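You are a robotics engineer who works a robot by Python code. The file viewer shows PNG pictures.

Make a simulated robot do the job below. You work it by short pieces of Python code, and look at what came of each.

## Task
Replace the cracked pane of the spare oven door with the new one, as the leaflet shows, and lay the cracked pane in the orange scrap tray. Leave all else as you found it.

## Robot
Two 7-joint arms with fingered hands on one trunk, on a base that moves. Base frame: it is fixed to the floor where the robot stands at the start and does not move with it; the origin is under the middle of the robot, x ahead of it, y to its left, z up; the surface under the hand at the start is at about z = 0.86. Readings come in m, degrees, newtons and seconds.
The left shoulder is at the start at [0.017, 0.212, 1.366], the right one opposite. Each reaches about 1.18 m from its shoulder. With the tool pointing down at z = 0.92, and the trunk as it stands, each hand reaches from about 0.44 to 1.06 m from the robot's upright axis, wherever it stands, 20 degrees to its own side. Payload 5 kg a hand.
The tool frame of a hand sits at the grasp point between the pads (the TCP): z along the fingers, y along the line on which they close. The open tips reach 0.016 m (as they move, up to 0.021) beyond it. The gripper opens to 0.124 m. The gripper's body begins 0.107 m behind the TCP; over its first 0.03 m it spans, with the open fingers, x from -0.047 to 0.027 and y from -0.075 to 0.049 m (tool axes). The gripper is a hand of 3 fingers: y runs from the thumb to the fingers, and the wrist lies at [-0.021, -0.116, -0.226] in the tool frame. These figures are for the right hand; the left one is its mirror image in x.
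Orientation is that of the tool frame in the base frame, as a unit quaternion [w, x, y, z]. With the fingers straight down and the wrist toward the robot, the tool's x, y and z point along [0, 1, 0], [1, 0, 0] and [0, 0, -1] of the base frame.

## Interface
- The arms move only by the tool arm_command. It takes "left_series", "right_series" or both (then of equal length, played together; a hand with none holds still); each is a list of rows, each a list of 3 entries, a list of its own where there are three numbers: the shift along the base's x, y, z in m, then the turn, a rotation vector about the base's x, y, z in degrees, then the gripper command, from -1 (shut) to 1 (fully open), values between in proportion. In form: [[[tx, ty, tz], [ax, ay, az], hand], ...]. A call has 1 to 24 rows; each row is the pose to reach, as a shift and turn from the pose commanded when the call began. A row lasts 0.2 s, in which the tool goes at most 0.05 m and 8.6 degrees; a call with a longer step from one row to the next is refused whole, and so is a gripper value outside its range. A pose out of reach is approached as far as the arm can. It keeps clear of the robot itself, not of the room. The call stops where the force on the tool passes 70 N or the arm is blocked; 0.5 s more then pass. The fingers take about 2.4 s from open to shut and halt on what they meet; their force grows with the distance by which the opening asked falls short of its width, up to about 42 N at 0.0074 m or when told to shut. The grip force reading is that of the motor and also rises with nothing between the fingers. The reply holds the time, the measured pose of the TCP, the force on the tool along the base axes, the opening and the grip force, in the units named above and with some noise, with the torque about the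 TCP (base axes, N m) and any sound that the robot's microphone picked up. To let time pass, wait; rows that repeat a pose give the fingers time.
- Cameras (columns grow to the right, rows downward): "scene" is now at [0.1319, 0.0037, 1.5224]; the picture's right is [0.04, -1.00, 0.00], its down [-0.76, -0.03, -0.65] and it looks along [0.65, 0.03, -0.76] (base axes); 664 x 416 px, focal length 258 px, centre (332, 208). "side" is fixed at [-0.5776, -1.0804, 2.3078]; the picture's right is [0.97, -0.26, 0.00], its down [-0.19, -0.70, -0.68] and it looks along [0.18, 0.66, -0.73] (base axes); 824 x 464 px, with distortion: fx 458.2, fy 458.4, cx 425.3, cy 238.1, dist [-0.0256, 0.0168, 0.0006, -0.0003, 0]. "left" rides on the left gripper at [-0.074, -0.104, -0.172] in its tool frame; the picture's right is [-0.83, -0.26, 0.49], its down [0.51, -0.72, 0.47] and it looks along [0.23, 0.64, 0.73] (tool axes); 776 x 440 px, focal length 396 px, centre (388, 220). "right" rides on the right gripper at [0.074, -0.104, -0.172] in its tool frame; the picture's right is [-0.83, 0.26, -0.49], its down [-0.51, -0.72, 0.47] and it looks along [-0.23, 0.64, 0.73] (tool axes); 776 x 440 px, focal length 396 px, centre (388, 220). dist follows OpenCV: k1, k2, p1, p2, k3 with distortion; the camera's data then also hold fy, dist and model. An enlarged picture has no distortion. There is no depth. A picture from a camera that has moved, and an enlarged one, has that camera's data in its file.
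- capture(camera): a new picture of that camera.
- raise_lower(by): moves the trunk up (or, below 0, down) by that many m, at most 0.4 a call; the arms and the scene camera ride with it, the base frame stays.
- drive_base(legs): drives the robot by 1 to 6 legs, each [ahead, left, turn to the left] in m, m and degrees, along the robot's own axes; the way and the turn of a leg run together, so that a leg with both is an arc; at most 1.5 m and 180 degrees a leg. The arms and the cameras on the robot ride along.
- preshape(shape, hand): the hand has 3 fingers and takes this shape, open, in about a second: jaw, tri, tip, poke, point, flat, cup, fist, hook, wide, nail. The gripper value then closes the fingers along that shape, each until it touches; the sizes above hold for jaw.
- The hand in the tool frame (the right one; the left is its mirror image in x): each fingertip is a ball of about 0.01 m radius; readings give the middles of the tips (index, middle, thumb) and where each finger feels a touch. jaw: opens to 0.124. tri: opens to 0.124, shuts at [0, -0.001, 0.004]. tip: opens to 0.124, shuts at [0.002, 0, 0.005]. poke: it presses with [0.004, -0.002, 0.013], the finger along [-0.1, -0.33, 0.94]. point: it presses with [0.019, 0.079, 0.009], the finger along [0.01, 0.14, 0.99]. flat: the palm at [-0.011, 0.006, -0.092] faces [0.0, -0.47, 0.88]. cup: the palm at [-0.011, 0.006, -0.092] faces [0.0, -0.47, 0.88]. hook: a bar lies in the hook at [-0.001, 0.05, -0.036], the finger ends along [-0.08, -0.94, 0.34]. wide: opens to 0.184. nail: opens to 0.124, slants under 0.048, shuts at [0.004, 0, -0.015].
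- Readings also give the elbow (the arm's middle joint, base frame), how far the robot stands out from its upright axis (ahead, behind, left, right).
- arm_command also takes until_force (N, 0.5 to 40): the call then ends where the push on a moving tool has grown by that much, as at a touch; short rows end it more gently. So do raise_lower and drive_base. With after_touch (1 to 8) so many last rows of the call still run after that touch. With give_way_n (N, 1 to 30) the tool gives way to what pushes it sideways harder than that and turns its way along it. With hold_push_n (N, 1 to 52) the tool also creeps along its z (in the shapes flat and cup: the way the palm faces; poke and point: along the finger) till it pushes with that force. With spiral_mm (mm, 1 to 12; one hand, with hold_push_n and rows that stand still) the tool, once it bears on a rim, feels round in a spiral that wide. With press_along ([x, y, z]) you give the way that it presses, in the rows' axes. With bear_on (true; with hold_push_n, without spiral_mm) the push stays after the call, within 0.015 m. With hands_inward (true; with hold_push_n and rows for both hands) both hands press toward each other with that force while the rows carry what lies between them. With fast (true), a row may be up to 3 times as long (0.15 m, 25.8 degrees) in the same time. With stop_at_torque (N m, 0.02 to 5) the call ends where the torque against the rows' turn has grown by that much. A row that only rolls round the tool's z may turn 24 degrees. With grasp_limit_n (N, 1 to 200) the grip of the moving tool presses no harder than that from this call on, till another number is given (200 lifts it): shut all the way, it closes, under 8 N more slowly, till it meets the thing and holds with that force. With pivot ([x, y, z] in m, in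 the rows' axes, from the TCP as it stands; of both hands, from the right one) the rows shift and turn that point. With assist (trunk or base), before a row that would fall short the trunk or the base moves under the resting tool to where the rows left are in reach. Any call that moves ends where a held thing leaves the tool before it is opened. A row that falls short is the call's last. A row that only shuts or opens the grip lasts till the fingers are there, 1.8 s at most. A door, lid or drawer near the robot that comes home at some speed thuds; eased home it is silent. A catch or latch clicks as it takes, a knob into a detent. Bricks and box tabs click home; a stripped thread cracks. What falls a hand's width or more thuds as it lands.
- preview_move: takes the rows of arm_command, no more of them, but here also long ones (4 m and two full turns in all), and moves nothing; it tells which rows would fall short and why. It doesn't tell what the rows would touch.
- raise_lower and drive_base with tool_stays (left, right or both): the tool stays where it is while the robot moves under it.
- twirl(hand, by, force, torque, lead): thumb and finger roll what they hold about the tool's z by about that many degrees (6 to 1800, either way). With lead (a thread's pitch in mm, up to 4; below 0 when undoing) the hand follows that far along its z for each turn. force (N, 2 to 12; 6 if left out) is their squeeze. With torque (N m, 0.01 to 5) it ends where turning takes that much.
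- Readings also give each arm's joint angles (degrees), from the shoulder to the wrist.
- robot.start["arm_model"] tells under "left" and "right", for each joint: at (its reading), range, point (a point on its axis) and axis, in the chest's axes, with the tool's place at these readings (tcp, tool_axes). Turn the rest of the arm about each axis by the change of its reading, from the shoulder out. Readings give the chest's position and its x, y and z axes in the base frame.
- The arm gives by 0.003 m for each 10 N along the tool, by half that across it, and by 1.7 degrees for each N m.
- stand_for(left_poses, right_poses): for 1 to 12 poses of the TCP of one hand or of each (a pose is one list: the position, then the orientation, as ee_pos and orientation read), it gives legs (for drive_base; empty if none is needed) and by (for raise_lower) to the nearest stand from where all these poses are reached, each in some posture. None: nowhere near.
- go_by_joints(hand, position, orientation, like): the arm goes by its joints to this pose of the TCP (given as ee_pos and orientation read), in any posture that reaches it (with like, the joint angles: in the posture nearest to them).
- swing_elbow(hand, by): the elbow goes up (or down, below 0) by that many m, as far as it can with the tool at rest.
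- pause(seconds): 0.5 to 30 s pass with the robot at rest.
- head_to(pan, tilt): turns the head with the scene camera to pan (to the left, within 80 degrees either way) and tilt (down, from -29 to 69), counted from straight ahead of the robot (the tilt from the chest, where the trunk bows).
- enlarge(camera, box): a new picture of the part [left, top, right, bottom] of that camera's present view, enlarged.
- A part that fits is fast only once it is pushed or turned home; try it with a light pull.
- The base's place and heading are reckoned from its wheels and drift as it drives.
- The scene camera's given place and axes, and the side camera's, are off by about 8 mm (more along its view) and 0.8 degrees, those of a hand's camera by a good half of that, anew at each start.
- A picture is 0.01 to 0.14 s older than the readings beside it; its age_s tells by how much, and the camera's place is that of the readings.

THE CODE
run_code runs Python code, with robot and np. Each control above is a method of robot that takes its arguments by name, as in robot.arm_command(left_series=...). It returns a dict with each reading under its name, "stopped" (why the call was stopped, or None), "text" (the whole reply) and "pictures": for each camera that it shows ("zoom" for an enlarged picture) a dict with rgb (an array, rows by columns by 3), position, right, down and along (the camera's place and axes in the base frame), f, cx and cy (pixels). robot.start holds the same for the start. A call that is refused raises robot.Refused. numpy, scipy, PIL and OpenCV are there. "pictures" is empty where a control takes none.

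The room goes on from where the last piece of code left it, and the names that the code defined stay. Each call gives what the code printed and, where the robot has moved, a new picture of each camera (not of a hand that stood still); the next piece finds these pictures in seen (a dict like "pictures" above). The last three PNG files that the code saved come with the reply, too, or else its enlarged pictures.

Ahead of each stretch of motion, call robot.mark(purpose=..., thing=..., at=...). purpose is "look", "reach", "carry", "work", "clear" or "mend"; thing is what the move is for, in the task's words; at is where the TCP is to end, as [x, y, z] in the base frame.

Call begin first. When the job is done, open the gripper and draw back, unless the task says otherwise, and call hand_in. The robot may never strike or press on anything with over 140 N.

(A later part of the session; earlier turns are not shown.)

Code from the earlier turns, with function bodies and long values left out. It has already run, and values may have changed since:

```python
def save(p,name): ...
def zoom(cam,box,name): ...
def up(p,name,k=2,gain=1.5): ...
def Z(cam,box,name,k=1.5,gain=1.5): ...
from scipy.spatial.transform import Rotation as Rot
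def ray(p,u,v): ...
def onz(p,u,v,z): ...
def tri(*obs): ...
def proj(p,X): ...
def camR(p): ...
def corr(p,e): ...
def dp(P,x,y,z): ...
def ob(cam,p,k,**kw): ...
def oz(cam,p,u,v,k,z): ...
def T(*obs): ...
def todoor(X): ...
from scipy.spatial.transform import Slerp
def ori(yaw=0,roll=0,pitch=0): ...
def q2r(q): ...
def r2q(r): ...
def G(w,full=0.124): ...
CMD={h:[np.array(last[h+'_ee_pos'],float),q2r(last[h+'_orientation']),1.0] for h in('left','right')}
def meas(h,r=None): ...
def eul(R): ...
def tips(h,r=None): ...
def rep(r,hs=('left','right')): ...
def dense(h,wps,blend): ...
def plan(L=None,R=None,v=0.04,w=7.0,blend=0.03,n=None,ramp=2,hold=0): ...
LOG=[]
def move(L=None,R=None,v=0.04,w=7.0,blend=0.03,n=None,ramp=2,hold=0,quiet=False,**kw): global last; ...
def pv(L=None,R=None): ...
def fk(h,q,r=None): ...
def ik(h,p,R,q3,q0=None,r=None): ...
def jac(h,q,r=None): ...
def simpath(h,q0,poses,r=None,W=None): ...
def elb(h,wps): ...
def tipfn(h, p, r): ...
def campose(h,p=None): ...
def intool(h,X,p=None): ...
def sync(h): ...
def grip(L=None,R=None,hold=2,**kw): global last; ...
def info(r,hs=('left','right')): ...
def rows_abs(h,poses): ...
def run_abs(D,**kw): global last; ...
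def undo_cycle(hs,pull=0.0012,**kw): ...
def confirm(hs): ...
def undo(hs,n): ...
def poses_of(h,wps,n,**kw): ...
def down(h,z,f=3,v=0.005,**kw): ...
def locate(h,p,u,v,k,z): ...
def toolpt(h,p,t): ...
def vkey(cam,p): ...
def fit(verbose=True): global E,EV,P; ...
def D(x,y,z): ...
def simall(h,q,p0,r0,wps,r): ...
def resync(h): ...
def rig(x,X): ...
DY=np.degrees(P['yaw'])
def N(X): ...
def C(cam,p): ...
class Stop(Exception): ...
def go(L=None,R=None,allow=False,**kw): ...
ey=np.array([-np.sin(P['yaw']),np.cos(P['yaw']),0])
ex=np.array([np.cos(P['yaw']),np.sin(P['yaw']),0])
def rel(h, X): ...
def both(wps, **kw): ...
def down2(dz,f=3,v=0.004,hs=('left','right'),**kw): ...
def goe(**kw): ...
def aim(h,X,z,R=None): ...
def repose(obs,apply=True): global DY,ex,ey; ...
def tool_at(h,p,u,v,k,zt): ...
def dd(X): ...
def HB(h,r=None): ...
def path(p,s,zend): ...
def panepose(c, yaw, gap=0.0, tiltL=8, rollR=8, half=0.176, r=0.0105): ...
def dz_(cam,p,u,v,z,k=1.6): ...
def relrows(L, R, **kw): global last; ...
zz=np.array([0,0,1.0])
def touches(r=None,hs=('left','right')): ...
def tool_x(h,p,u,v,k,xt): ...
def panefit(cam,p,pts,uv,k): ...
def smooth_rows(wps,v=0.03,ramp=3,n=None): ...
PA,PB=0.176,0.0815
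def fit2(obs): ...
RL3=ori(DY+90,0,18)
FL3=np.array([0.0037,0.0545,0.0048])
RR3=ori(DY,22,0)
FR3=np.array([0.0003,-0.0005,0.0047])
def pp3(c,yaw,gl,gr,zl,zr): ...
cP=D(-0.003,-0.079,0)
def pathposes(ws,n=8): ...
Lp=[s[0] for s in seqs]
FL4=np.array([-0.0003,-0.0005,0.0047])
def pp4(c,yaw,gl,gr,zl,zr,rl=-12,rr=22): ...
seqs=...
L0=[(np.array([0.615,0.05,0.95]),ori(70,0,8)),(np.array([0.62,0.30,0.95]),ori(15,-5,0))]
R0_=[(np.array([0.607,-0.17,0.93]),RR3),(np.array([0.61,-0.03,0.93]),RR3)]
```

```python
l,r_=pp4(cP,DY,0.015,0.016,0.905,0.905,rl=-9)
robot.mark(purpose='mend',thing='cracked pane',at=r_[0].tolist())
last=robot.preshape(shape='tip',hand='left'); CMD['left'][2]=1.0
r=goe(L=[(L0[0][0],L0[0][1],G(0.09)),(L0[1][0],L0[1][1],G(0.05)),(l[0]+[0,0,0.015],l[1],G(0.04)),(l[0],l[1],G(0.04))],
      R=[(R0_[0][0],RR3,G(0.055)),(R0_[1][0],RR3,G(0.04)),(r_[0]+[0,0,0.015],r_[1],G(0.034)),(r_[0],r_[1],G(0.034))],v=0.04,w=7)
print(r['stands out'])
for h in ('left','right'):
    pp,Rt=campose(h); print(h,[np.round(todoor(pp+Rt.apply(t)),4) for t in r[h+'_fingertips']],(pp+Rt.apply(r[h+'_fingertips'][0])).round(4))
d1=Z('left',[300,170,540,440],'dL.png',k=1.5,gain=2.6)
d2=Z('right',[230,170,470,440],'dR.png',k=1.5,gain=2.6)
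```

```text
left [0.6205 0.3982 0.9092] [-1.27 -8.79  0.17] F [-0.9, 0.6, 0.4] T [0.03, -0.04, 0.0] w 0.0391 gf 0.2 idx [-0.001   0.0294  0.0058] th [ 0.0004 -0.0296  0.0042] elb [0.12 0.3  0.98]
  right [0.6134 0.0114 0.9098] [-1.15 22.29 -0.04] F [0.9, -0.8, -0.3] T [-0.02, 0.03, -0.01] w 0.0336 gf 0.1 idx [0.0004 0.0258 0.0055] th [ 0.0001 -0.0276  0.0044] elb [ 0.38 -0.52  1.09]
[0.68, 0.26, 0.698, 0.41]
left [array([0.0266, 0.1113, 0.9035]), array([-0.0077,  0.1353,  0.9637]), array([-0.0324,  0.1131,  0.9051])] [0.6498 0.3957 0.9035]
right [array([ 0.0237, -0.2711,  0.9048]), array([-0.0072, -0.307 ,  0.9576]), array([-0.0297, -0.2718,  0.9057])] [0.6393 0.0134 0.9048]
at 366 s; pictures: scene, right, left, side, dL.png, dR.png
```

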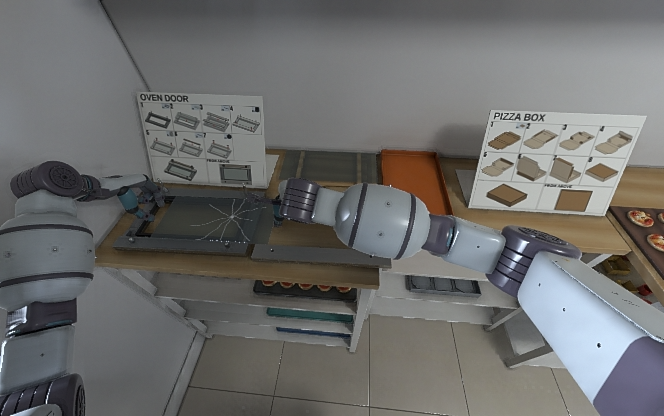

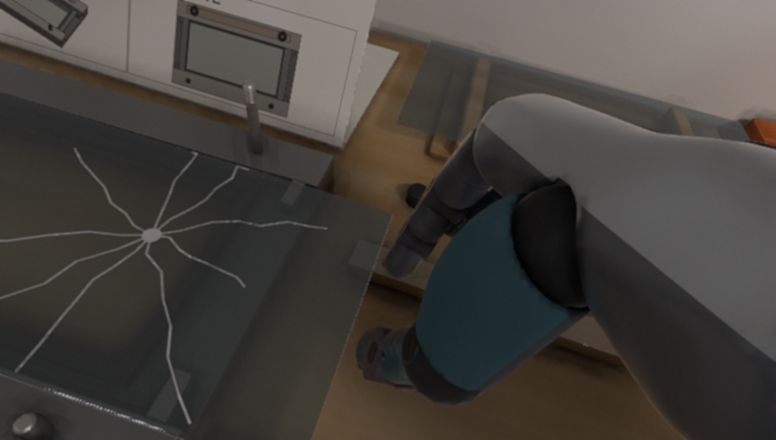

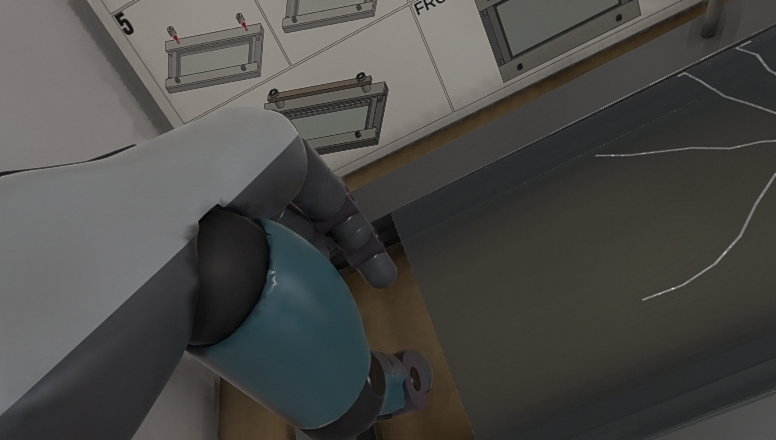

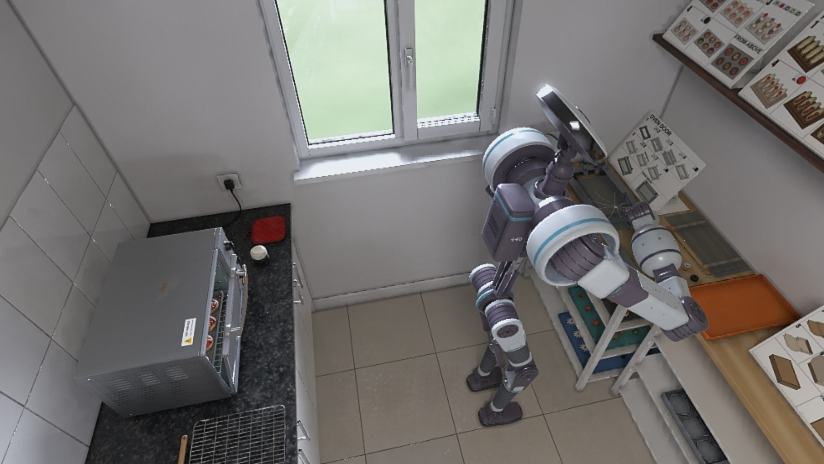

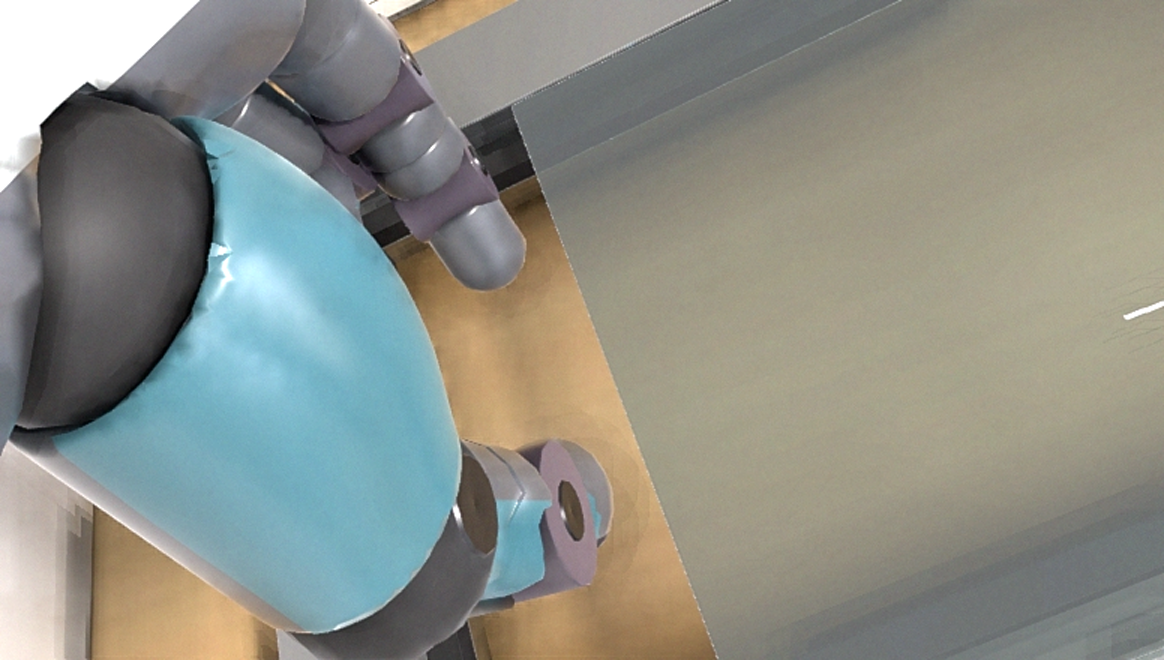

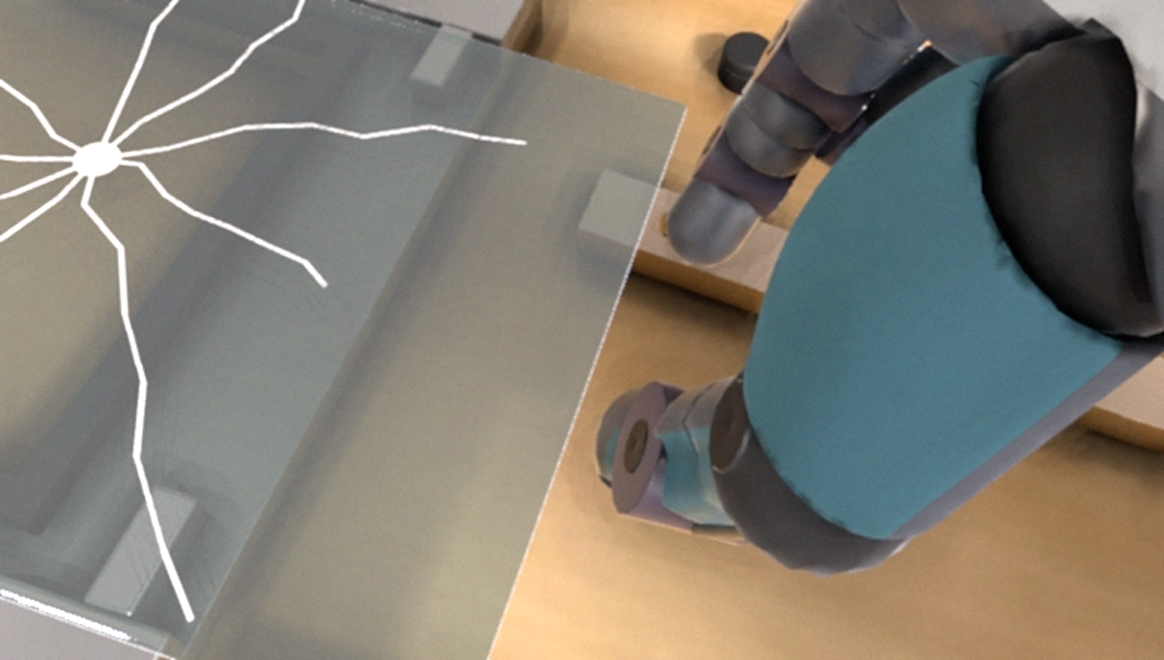

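```python
eL=[dz_('left',d1,512,105,0.886,1.5),dz_('left',d1,717,658,0.888,1.5)]; eR=[dz_('right',d2,686,105,0.889,1.5),dz_('right',d2,489,658,0.889,1.5)]
print(eL,eR,'near edge',dz_('right',d2,130,637,0.889,1.5),'handle near edge',oz('right',d2,640,250,1.5,0.871))
yL=np.mean([e[1] for e in eL]); yR=np.mean([e[1] for e in eR])
RL4=ori(DY-0.3,-12,0)
tl=rel('left',D(eL[0][0]-PB,yL+0.0135,0.8765)-RL4.apply(FL4)); tr=rel('right',D(eR[0][0]-PB,yR-0.0155,0.8775)-RR3.apply(FR3)); print(tl,tr,CMD['left'][0],CMD['right'][0])
assert abs(tl[1]-CMD['left'][0][1])<0.007 and abs(tr[1]-CMD['right'][0][1])<0.007 and tr[0]<0.6145
robot.mark(purpose='mend',thing='cracked pane',at=tr.tolist())
r=goe(L=[(tl+[0,0,0.018],RL4),(tl,RL4)],R=[(tr+[0,0,0.018],RR3),(tr,RR3)],v=0.008,w=2,ramp=1,blend=0.004); print(r['stands out']); touches()
assert max(np.linalg.norm(r['left_force']),np.linalg.norm(r['right_force']))<3.5
robot.mark(purpose='work',thing='cracked pane',at=(tr+0.012*ey).tolist())
r=relrows([-0.002*ey,-0.004*ey]+[-0.005*ey]*5,[0.003*ey,0.006*ey,0.008*ey]+[0.009*ey]*4,hands_inward=True,hold_push_n=16); info(r); touches()
d1=Z('left',[300,170,540,440],'dL.png',k=1.5,gain=2.6)
d2=Z('right',[230,170,470,440],'dR.png',k=1.5,gain=2.6)
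```

```text
[array([0.0784, 0.0955]), array([-0.0646,  0.0963])] [array([ 0.0731, -0.2555]), array([-0.0723, -0.2553])] near edge [-0.0876 -0.1926] handle near edge [0.6499 0.0287 0.871 ]
[0.6209 0.3954 0.881 ] [0.6072 0.0127 0.8817] [0.6208 0.398  0.9096] [0.613  0.012  0.9092]
  left [0.6203 0.3955 0.882 ] [ -1.29 -11.99  -0.03] F [0.3, -0.7, -0.2] T [0.0, -0.01, 0.03] w 0.0399 gf 0.0 idx [-0.001   0.0294  0.0058] th [ 0.0001 -0.0307  0.004 ] elb [0.11 0.29 0.98]
  right [0.6076 0.0127 0.8806] [-1.07 22.19 -0.02] F [-0.3, -0.1, 0.6] T [-0.01, 0.03, 0.0] w 0.0336 gf 0.0 idx [0.0004 0.0258 0.0055] th [ 0.0001 -0.0276  0.0044] elb [ 0.38 -0.52  1.08]
[0.679, 0.26, 0.708, 0.408]
  left [0.6195 0.3895 0.8825] [ -0.66 -11.67   0.06] F [0.97, 17.26, -1.3] T [0.0, 0.0, 0.19] w 0.0389 gf 0.0 idx [-0.0012  0.03    0.0046] th [ 0.0003 -0.0308  0.0033] elb [0.11 0.29 0.98]
  right [0.6094 0.0219 0.88  ] [-1.8  21.88  0.14] F [-0.63, -17.23, -1.1] T [0.05, -0.04, -0.16] w 0.0332 gf 0.1 idx [0.0005 0.0265 0.0047] th [-0.0008 -0.028   0.0035] elb [ 0.38 -0.5   1.07]
   > left_touch: [[-0.0079, 0.0325, 0.0004], -, [-0.0078, -0.0326, 0.0002]]
   > right_touch: [[0.008, 0.0303, 0.0004], -, [0.0076, -0.03, -0.0006]]
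   left touch [0.6514 0.3792 0.8834] offset [ 2.4 -5.7  5.5] elev 41.4
   left touch [0.5863 0.3801 0.8837] offset [-1.9 -7.3  4.7] elev 32.0
   right touch [0.6415 0.0301 0.8835] offset [4.  5.2 6.8] elev 45.9
   right touch [0.5812 0.0311 0.8843] offset [-1.8  6.3  6.9] elev 46.6
at 370 s; pictures: scene, right, left, side, dL.png, dR.png
```

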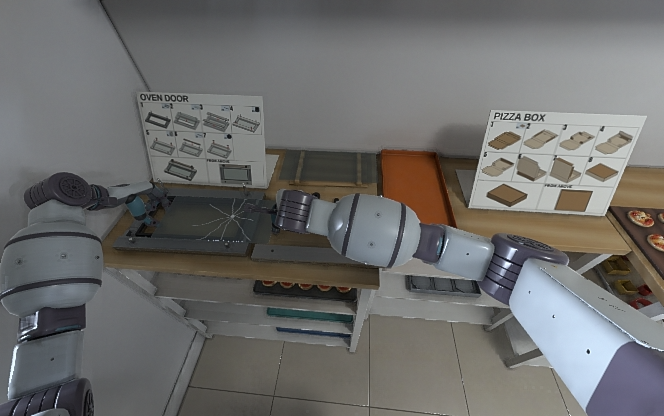

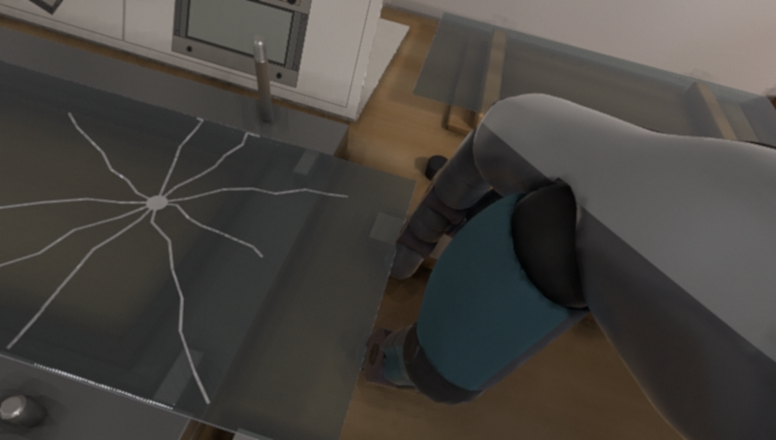

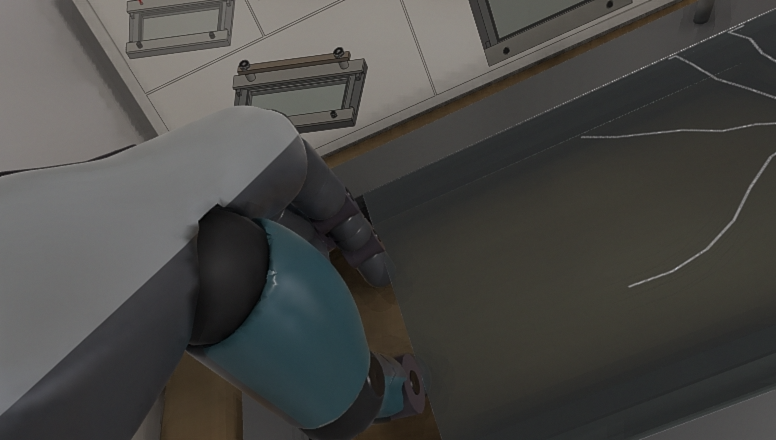

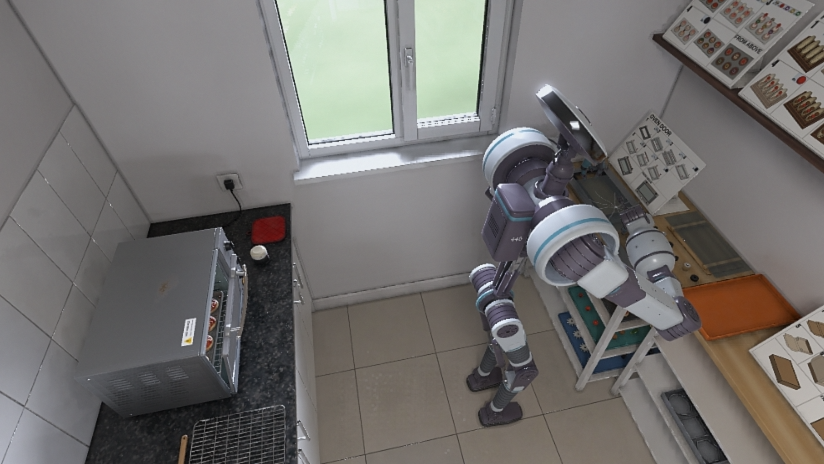

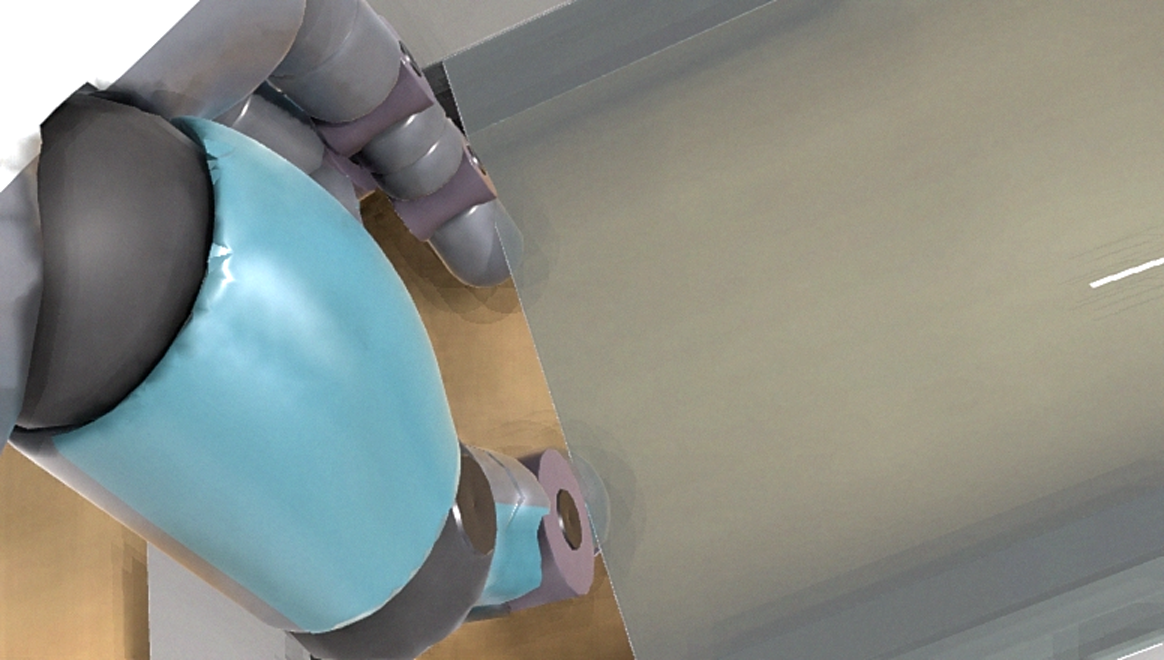

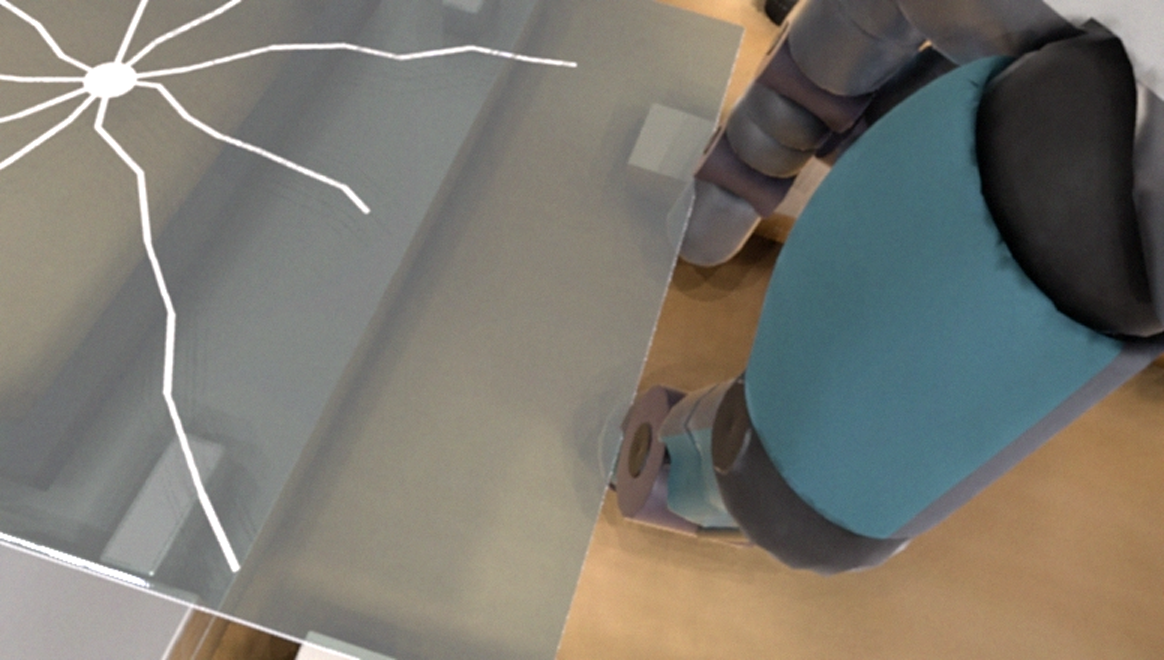

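```python
robot.mark(purpose='carry',thing='cracked pane',at=(meas('right')[0]+0.032*zz).tolist())
rows=smooth_rows([0.033*zz],n=10,ramp=2)
r=relrows(rows,rows,hands_inward=True,hold_push_n=18); info(r); touches()
d1=Z('left',[300,170,540,440],'dL.png',k=1.5,gain=2.6)
d2=Z('right',[230,170,470,440],'dR.png',k=1.5,gain=2.6)
```

```text
left [0.6199 0.3876 0.9129] [ -0.64 -11.64   0.12] F [0.9, 18.1, -3.3] T [-0.02, 0.1, 0.35] w 0.0357 gf 1.5 idx [-0.0013  0.0273  0.0051] th [ 0.002  -0.0245  0.0012] elb [0.12 0.3  0.98]
  right [0.61   0.0237 0.9146] [-1.91 21.77 -0.04] F [0.1, -16.5, -1.9] T [0.12, -0.08, -0.31] w 0.0295 gf 0.6 idx [0.0008 0.0259 0.0043] th [-0.0043 -0.0253  0.0035] elb [ 0.38 -0.5   1.08]
   > left_touch: [[-0.0073, 0.0301, 0.0008], -, [-0.0072, -0.025, 0.0037]]
   > right_touch: [[0.0084, 0.0319, -0.0053], -, [0.0054, -0.026, 0.0013]]
   left touch [0.6499 0.38   0.9148] offset [ 2.8 -5.   5.4] elev 43.3
   left touch [0.5948 0.3799 0.9123] offset [-0.6 -9.5 -0.6] elev -3.4
   right touch [0.6434 0.0289 0.9218] offset [ 6.1  3.3 11.8] elev 59.6
   right touch [0.5855 0.0305 0.9143] offset [-0.4  8.2  5.6] elev 34.4
at 372 s; pictures: scene, right, left, side, dL.png, dR.png
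```

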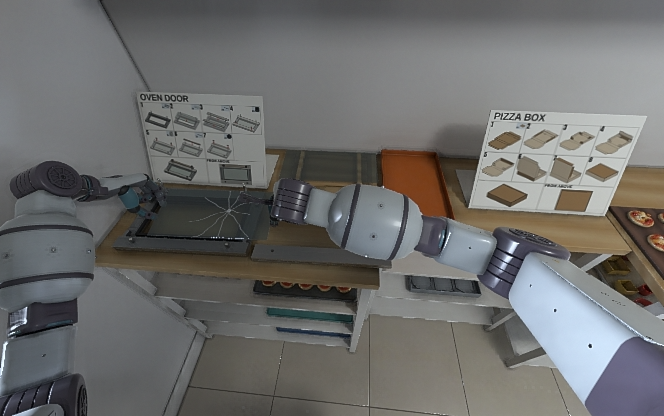

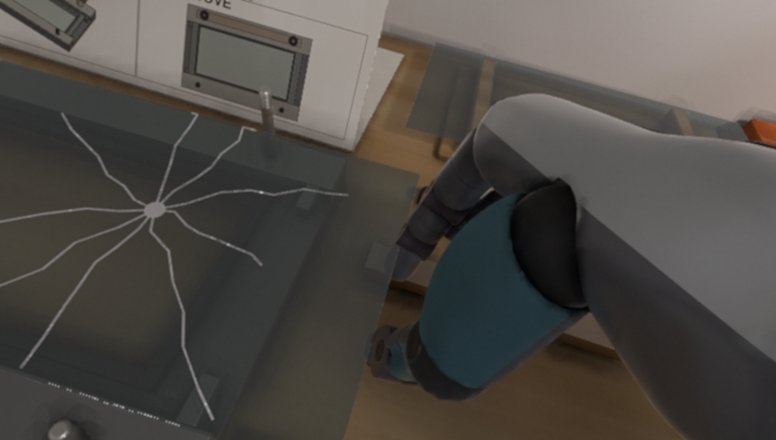

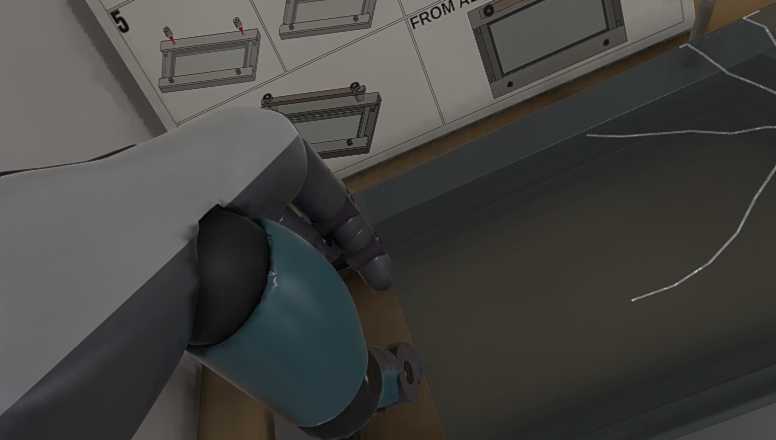

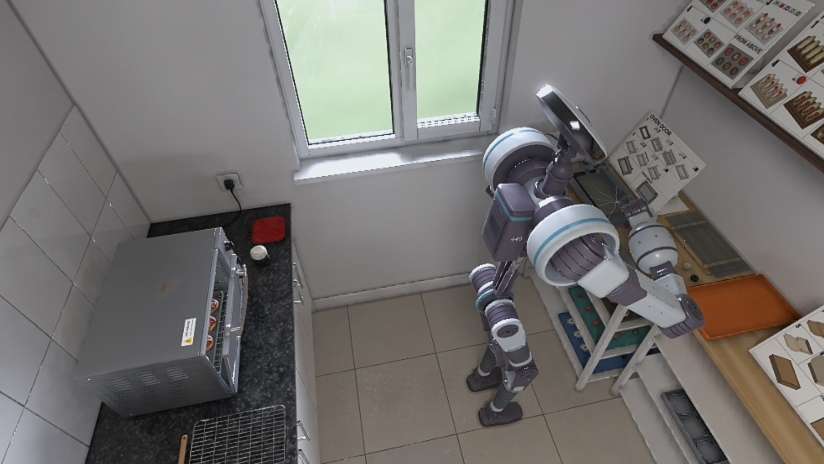

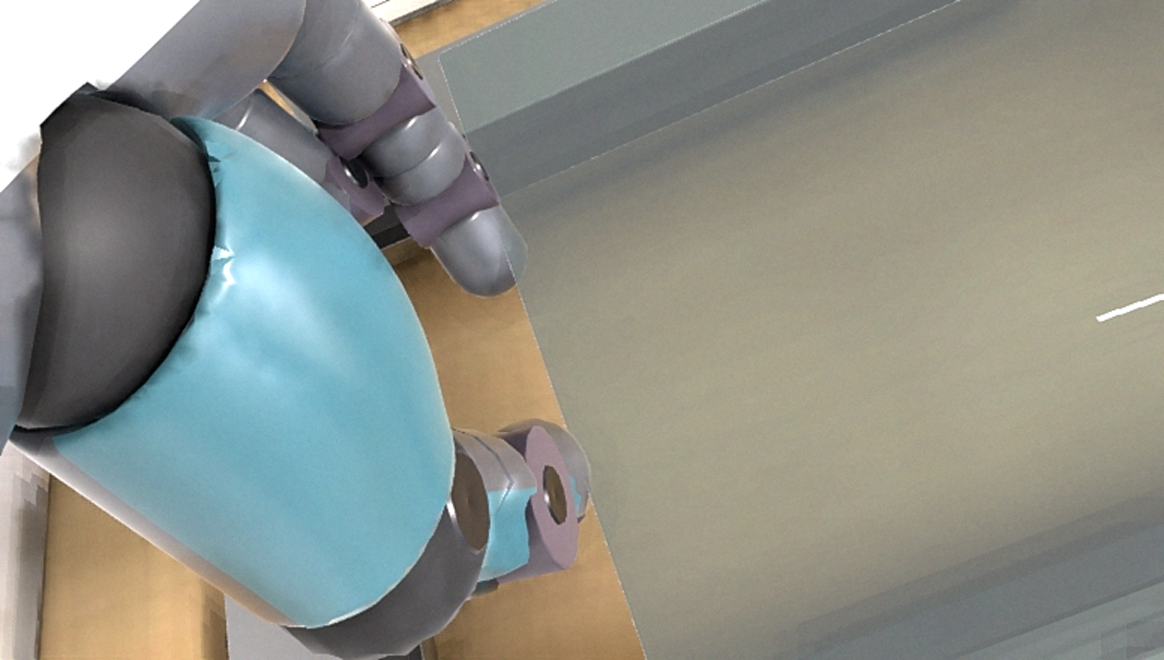

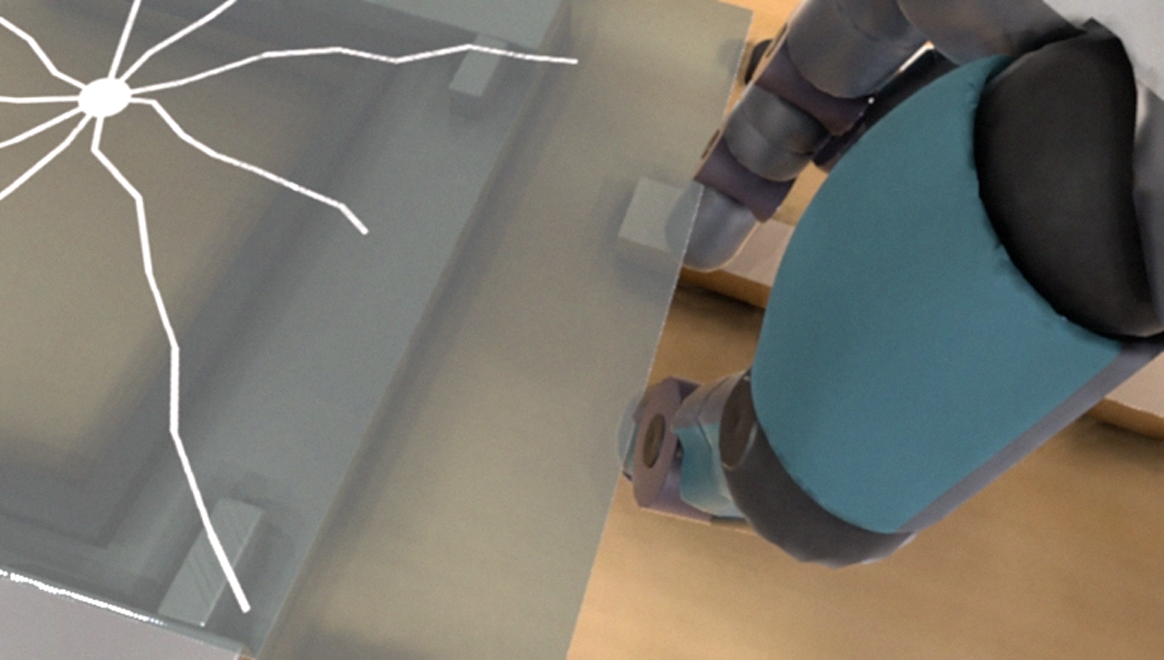

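```python
def relrows2(L,R,**kw):
    global last
    out={}
    for h,x in (('left',L),('right',R)):
        if x: out[h+'_series']=[[list(map(float,s)),np.degrees(q.as_rotvec()).tolist(),CMD[h][2]] for s,q in x]
    r=robot.arm_command(**out,**kw); last=r; LOG.append(r); return r
def rz(a): return Rot.from_euler('z',a,degrees=True)
def rx(a): return Rot.from_euler('x',a,degrees=True)
robot.mark(purpose='carry',thing='cracked pane',at=[0.62,-0.587,0.912])
rows=smooth_rows([-0.13*ey],n=15,ramp=4)
L=[];R_=[]
for i,w in enumerate(rows):
    a=min(1,(i+1)/4)*2.0; b=np.clip((np.linalg.norm(w)-0.015)/0.08,0,1)*10
    L.append((w,rz(a)*Rot.from_rotvec(-np.radians(b)*ex))); R_.append((w,rz(-a)))
r=relrows2(L,R_,hands_inward=True,hold_push_n=18); info(r); touches(); print(r['clock'],r['stands out'])
```

```text
left [0.6186 0.2443 0.9139] [  0.6  -21.79   0.08] F [0.0, -0.4, -0.4] T [0.01, -0.02, 0.02] w 0.0425 gf 0.0 idx [-0.0017  0.0304  0.0057] th [ 0.0001 -0.0301  0.0017] elb [0.11 0.24 0.94]
  right [ 0.606  -0.0931  0.9139] [-2.97 21.93 -0.14] F [0.0, 0.7, 0.8] T [0.0, 0.0, -0.01] w 0.0333 gf 0.0 idx [0.0017 0.0274 0.0053] th [ 0.0001 -0.028   0.0033] elb [ 0.34 -0.61  1.09]
375.8 [0.677, 0.26, 0.604, 0.509]
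at 376 s; pictures: scene, right, left, side
```

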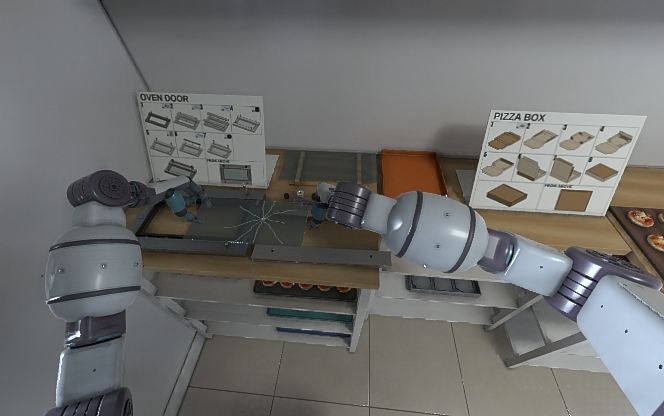

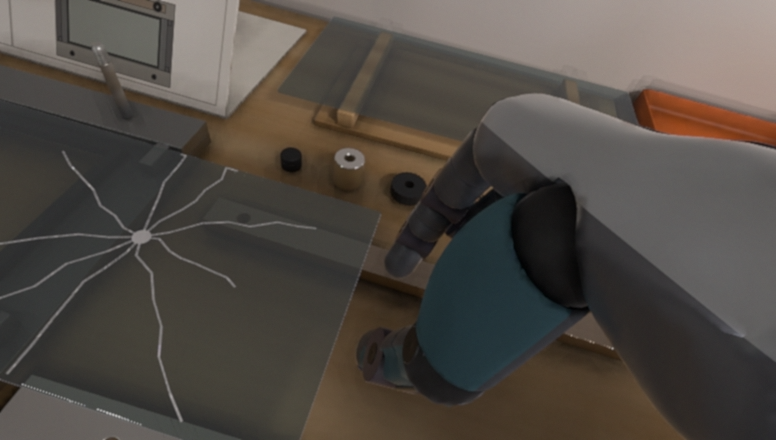

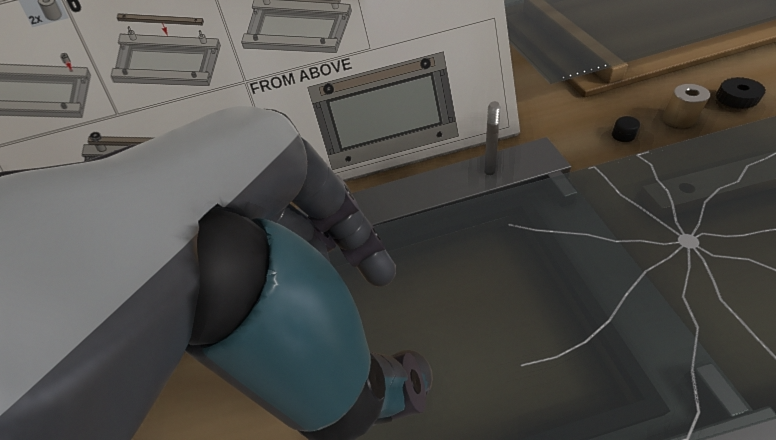

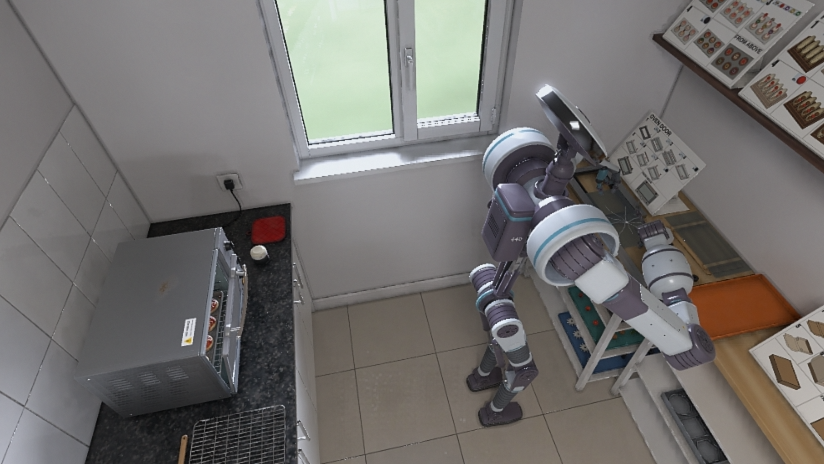

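```python
print([l for l in last['text'].split('\n') if not l.startswith(('left_','right_'))])
s1=Z('scene',[170,175,350,275],'s1.png',k=1.7,gain=1.6)
s2=Z('right',[0,120,420,440],'s2.png',k=1.6,gain=2.4)
s3=Z('left',[340,130,776,440],'s3.png',k=1.6,gain=2.4)
```

```text
['clock: 375.8', "left joints allow a turn about the tool's z of: [180.0, -80.0]", "right joints allow a turn about the tool's z of: [100.0, -360.0]", 'trunk travel left (down, up): [-0.551, 0.012]', 'robot x, y, heading: [0.0033, -0.1825, -0.0]', 'stands out: [0.677, 0.26, 0.604, 0.509]', 'chest position: [-0.003, -0.1811, 1.3713]', 'chest axes: [[0.9853, -0.0023, -0.1706], [0.0024, 1.0, -0.0001], [0.1706, -0.0003, 0.9853]]', 'head pan, tilt: [2.5, 49.5]', 'stops so far: 1']
at 376 s; pictures: s1.png, s2.png, s3.png
```

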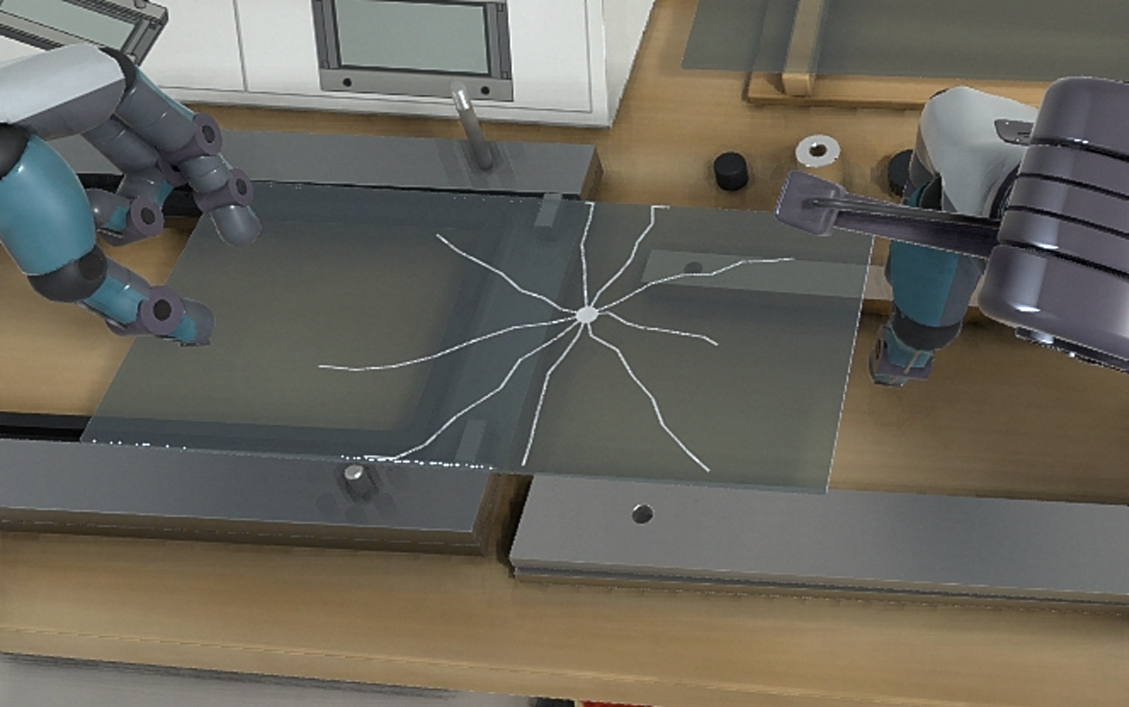

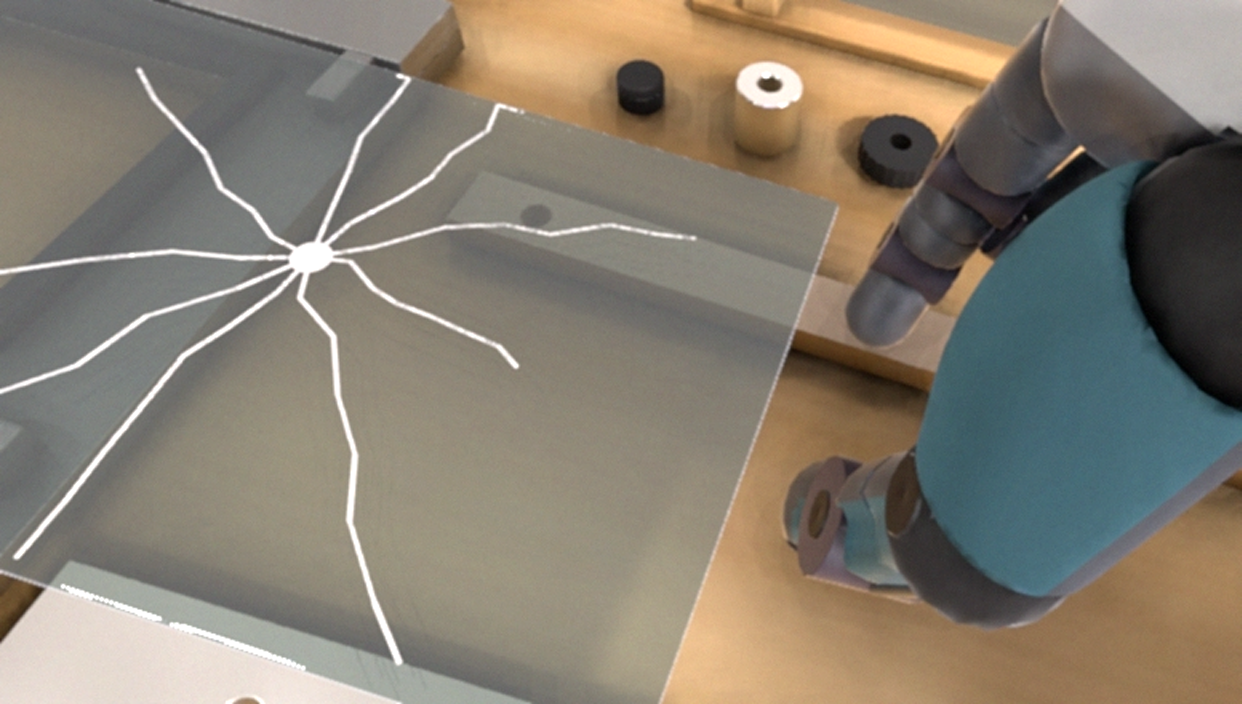

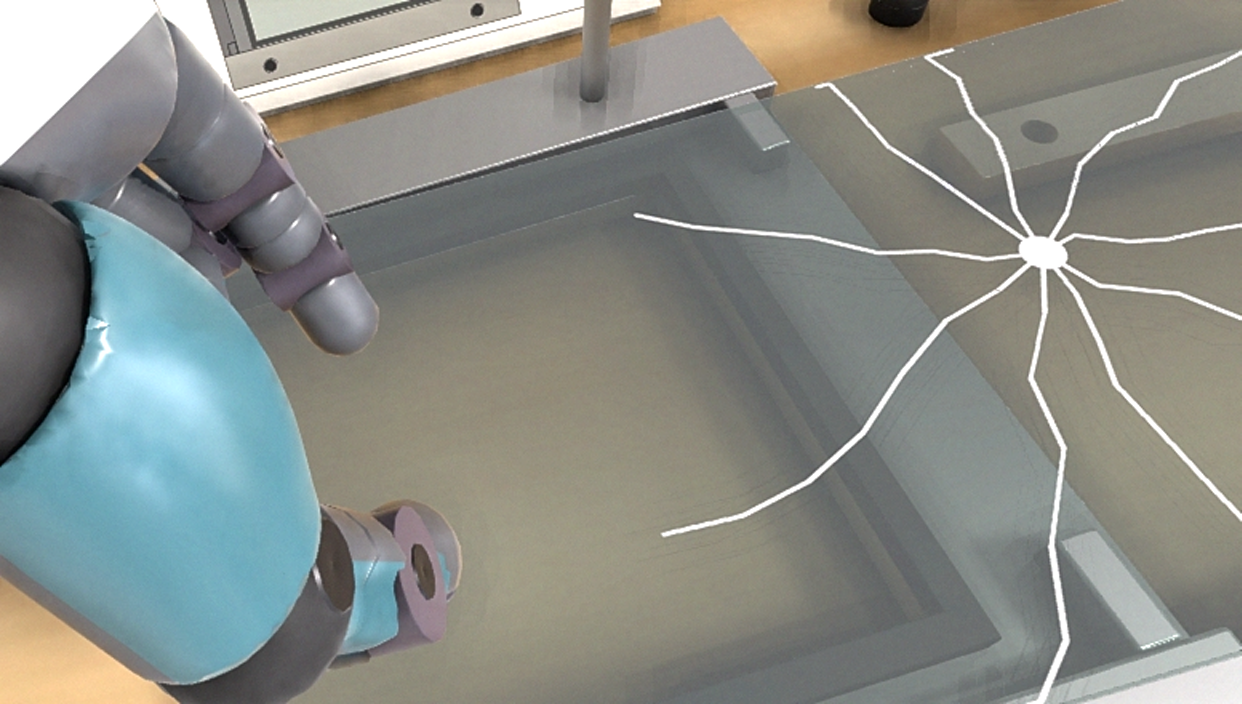

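```python
for z in (0.8885,):
    print('right cam FR',dz_('right',s2,837,206,z),'R edge',dz_('right',s2,660,703,z),'near',dz_('right',s2,0,572,z),dz_('right',s2,300,668,z),'far',dz_('right',s2,410,77,z),'crack',dz_('right',s2,312,257,z),'rail end',dz_('right',s2,402,66,0.885),dz_('right',s2,455,8,0.885))
    print('scene NL',dz_('scene',s1,80,441,z,1.7),'NR',dz_('scene',s1,826,492,z,1.7),'L edge',dz_('scene',s1,196,222,0.886,1.7),'crack',dz_('scene',s1,586,314,z,1.7),'stud',dz_('scene',s1,484,160,0.885,1.7),'pin',dz_('scene',s1,354,471,0.899,1.7))
    print('left far',dz_('left',s3,330,218,0.886),dz_('left',s3,775,97,z),'crack',dz_('left',s3,1043,252,z),'stud',dz_('left',s3,593,95,0.885))
print('stack FL corner',oz('right',s2,70,562,1.6,0.872),oz('scene',s1,535,475,1.7,0.872),'NL',oz('scene',s1,510,560,1.7,0.872),'handle hole',oz('right',s2,537,215,1.6,0.871))
print('FR',oz('right',s2,837,206,1.6,0.8885),'door FR',D(0.12,-0.195,0),'door NR',D(-0.12,-0.195,0))
```

```text
right cam FR [ 0.0688 -0.3546] R edge [-0.0777 -0.3523] near [-0.0897 -0.2129] [-0.0904 -0.2799] far [ 0.0729 -0.2077] crack [ 0.0002 -0.222 ] rail end [ 0.0797 -0.1999] [ 0.1137 -0.2001]
scene NL [-0.0883 -0.0044] NR [-0.0942 -0.353 ] L edge [ 0.0488 -0.0031] crack [-0.0006 -0.2208] stud [ 0.1021 -0.1398] pin [-0.1029 -0.1422]
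left far [ 0.081  -0.0471] [ 0.0761 -0.1888] crack [ 0.0025 -0.2203] stud [ 0.1009 -0.1405]
stack FL corner [0.5345 0.0741 0.872 ] [0.5333 0.0735 0.872 ] NL [0.4886 0.0741 0.872 ] handle hole [0.6617 0.0217 0.871 ]
FR [ 0.6827 -0.071   0.8885] door FR [0.7371 0.0875 0.    ] door NR [0.4971 0.0924 0.    ]
at 376 s; pictures: none, as the robot has not moved
```

```python
for h in ('left','right'): resync(h)
RLp=ori(DY-1.2,-18,0); pe=rz(DY-1.0).apply([0,-1,0])
t0=rel('left',D(-0.003,0.013,0.883)-RLp.apply(FL4))
robot.mark(purpose='mend',thing='cracked pane',at=(t0+0.052*pe).tolist())
r=goe(L=[(t0+[0,0,0.027],RLp),(t0,RLp)],v=0.015,ramp=1,blend=0.008)
r=go(L=[(t0+0.030*pe,)],v=0.005,ramp=1,hold=0,allow=True); touches()
print(r['left_force'])
r=go(L=[(t0+0.053*pe,)],v=0.005,ramp=1,hold=2,allow=True); touches()
s1=Z('scene',[170,175,350,275],'s1.png',k=1.7,gain=1.6)
s2=Z('right',[0,120,420,440],'s2.png',k=1.6,gain=2.4)
```

```text
left [0.6179 0.3002 0.8855] [ -2.59 -17.98  -0.02] F [-0.1, 0.8, -0.5] T [0.0, 0.03, 0.02] w 0.0425 gf 0.0 idx [-0.0017  0.0304  0.0057] th [ 0.0001 -0.0301  0.0017] elb [0.1  0.27 0.96]
  left [0.6172 0.2713 0.8872] [ -2.53 -17.96   0.04] F [-0.2, -1.3, -0.2] T [0.02, 0.04, 0.02] w 0.0349 gf 0.1 idx [-0.0008  0.0287  0.0061] th [ 0.0015 -0.0318  0.0042] elb [0.1  0.25 0.95]
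[-0.2, -1.3, -0.2]
  left [0.616  0.2473 0.8858] [ -2.51 -18.09   0.06] F [0.13, 0.58, -0.08] T [0.0, -0.01, -0.02] w 0.0397 gf 0.2 idx [-0.0008  0.0307  0.0051] th [-0.0005 -0.0308  0.0039] elb [0.1  0.24 0.94]
at 381 s; pictures: scene, left, side, s1.png, s2.png
```

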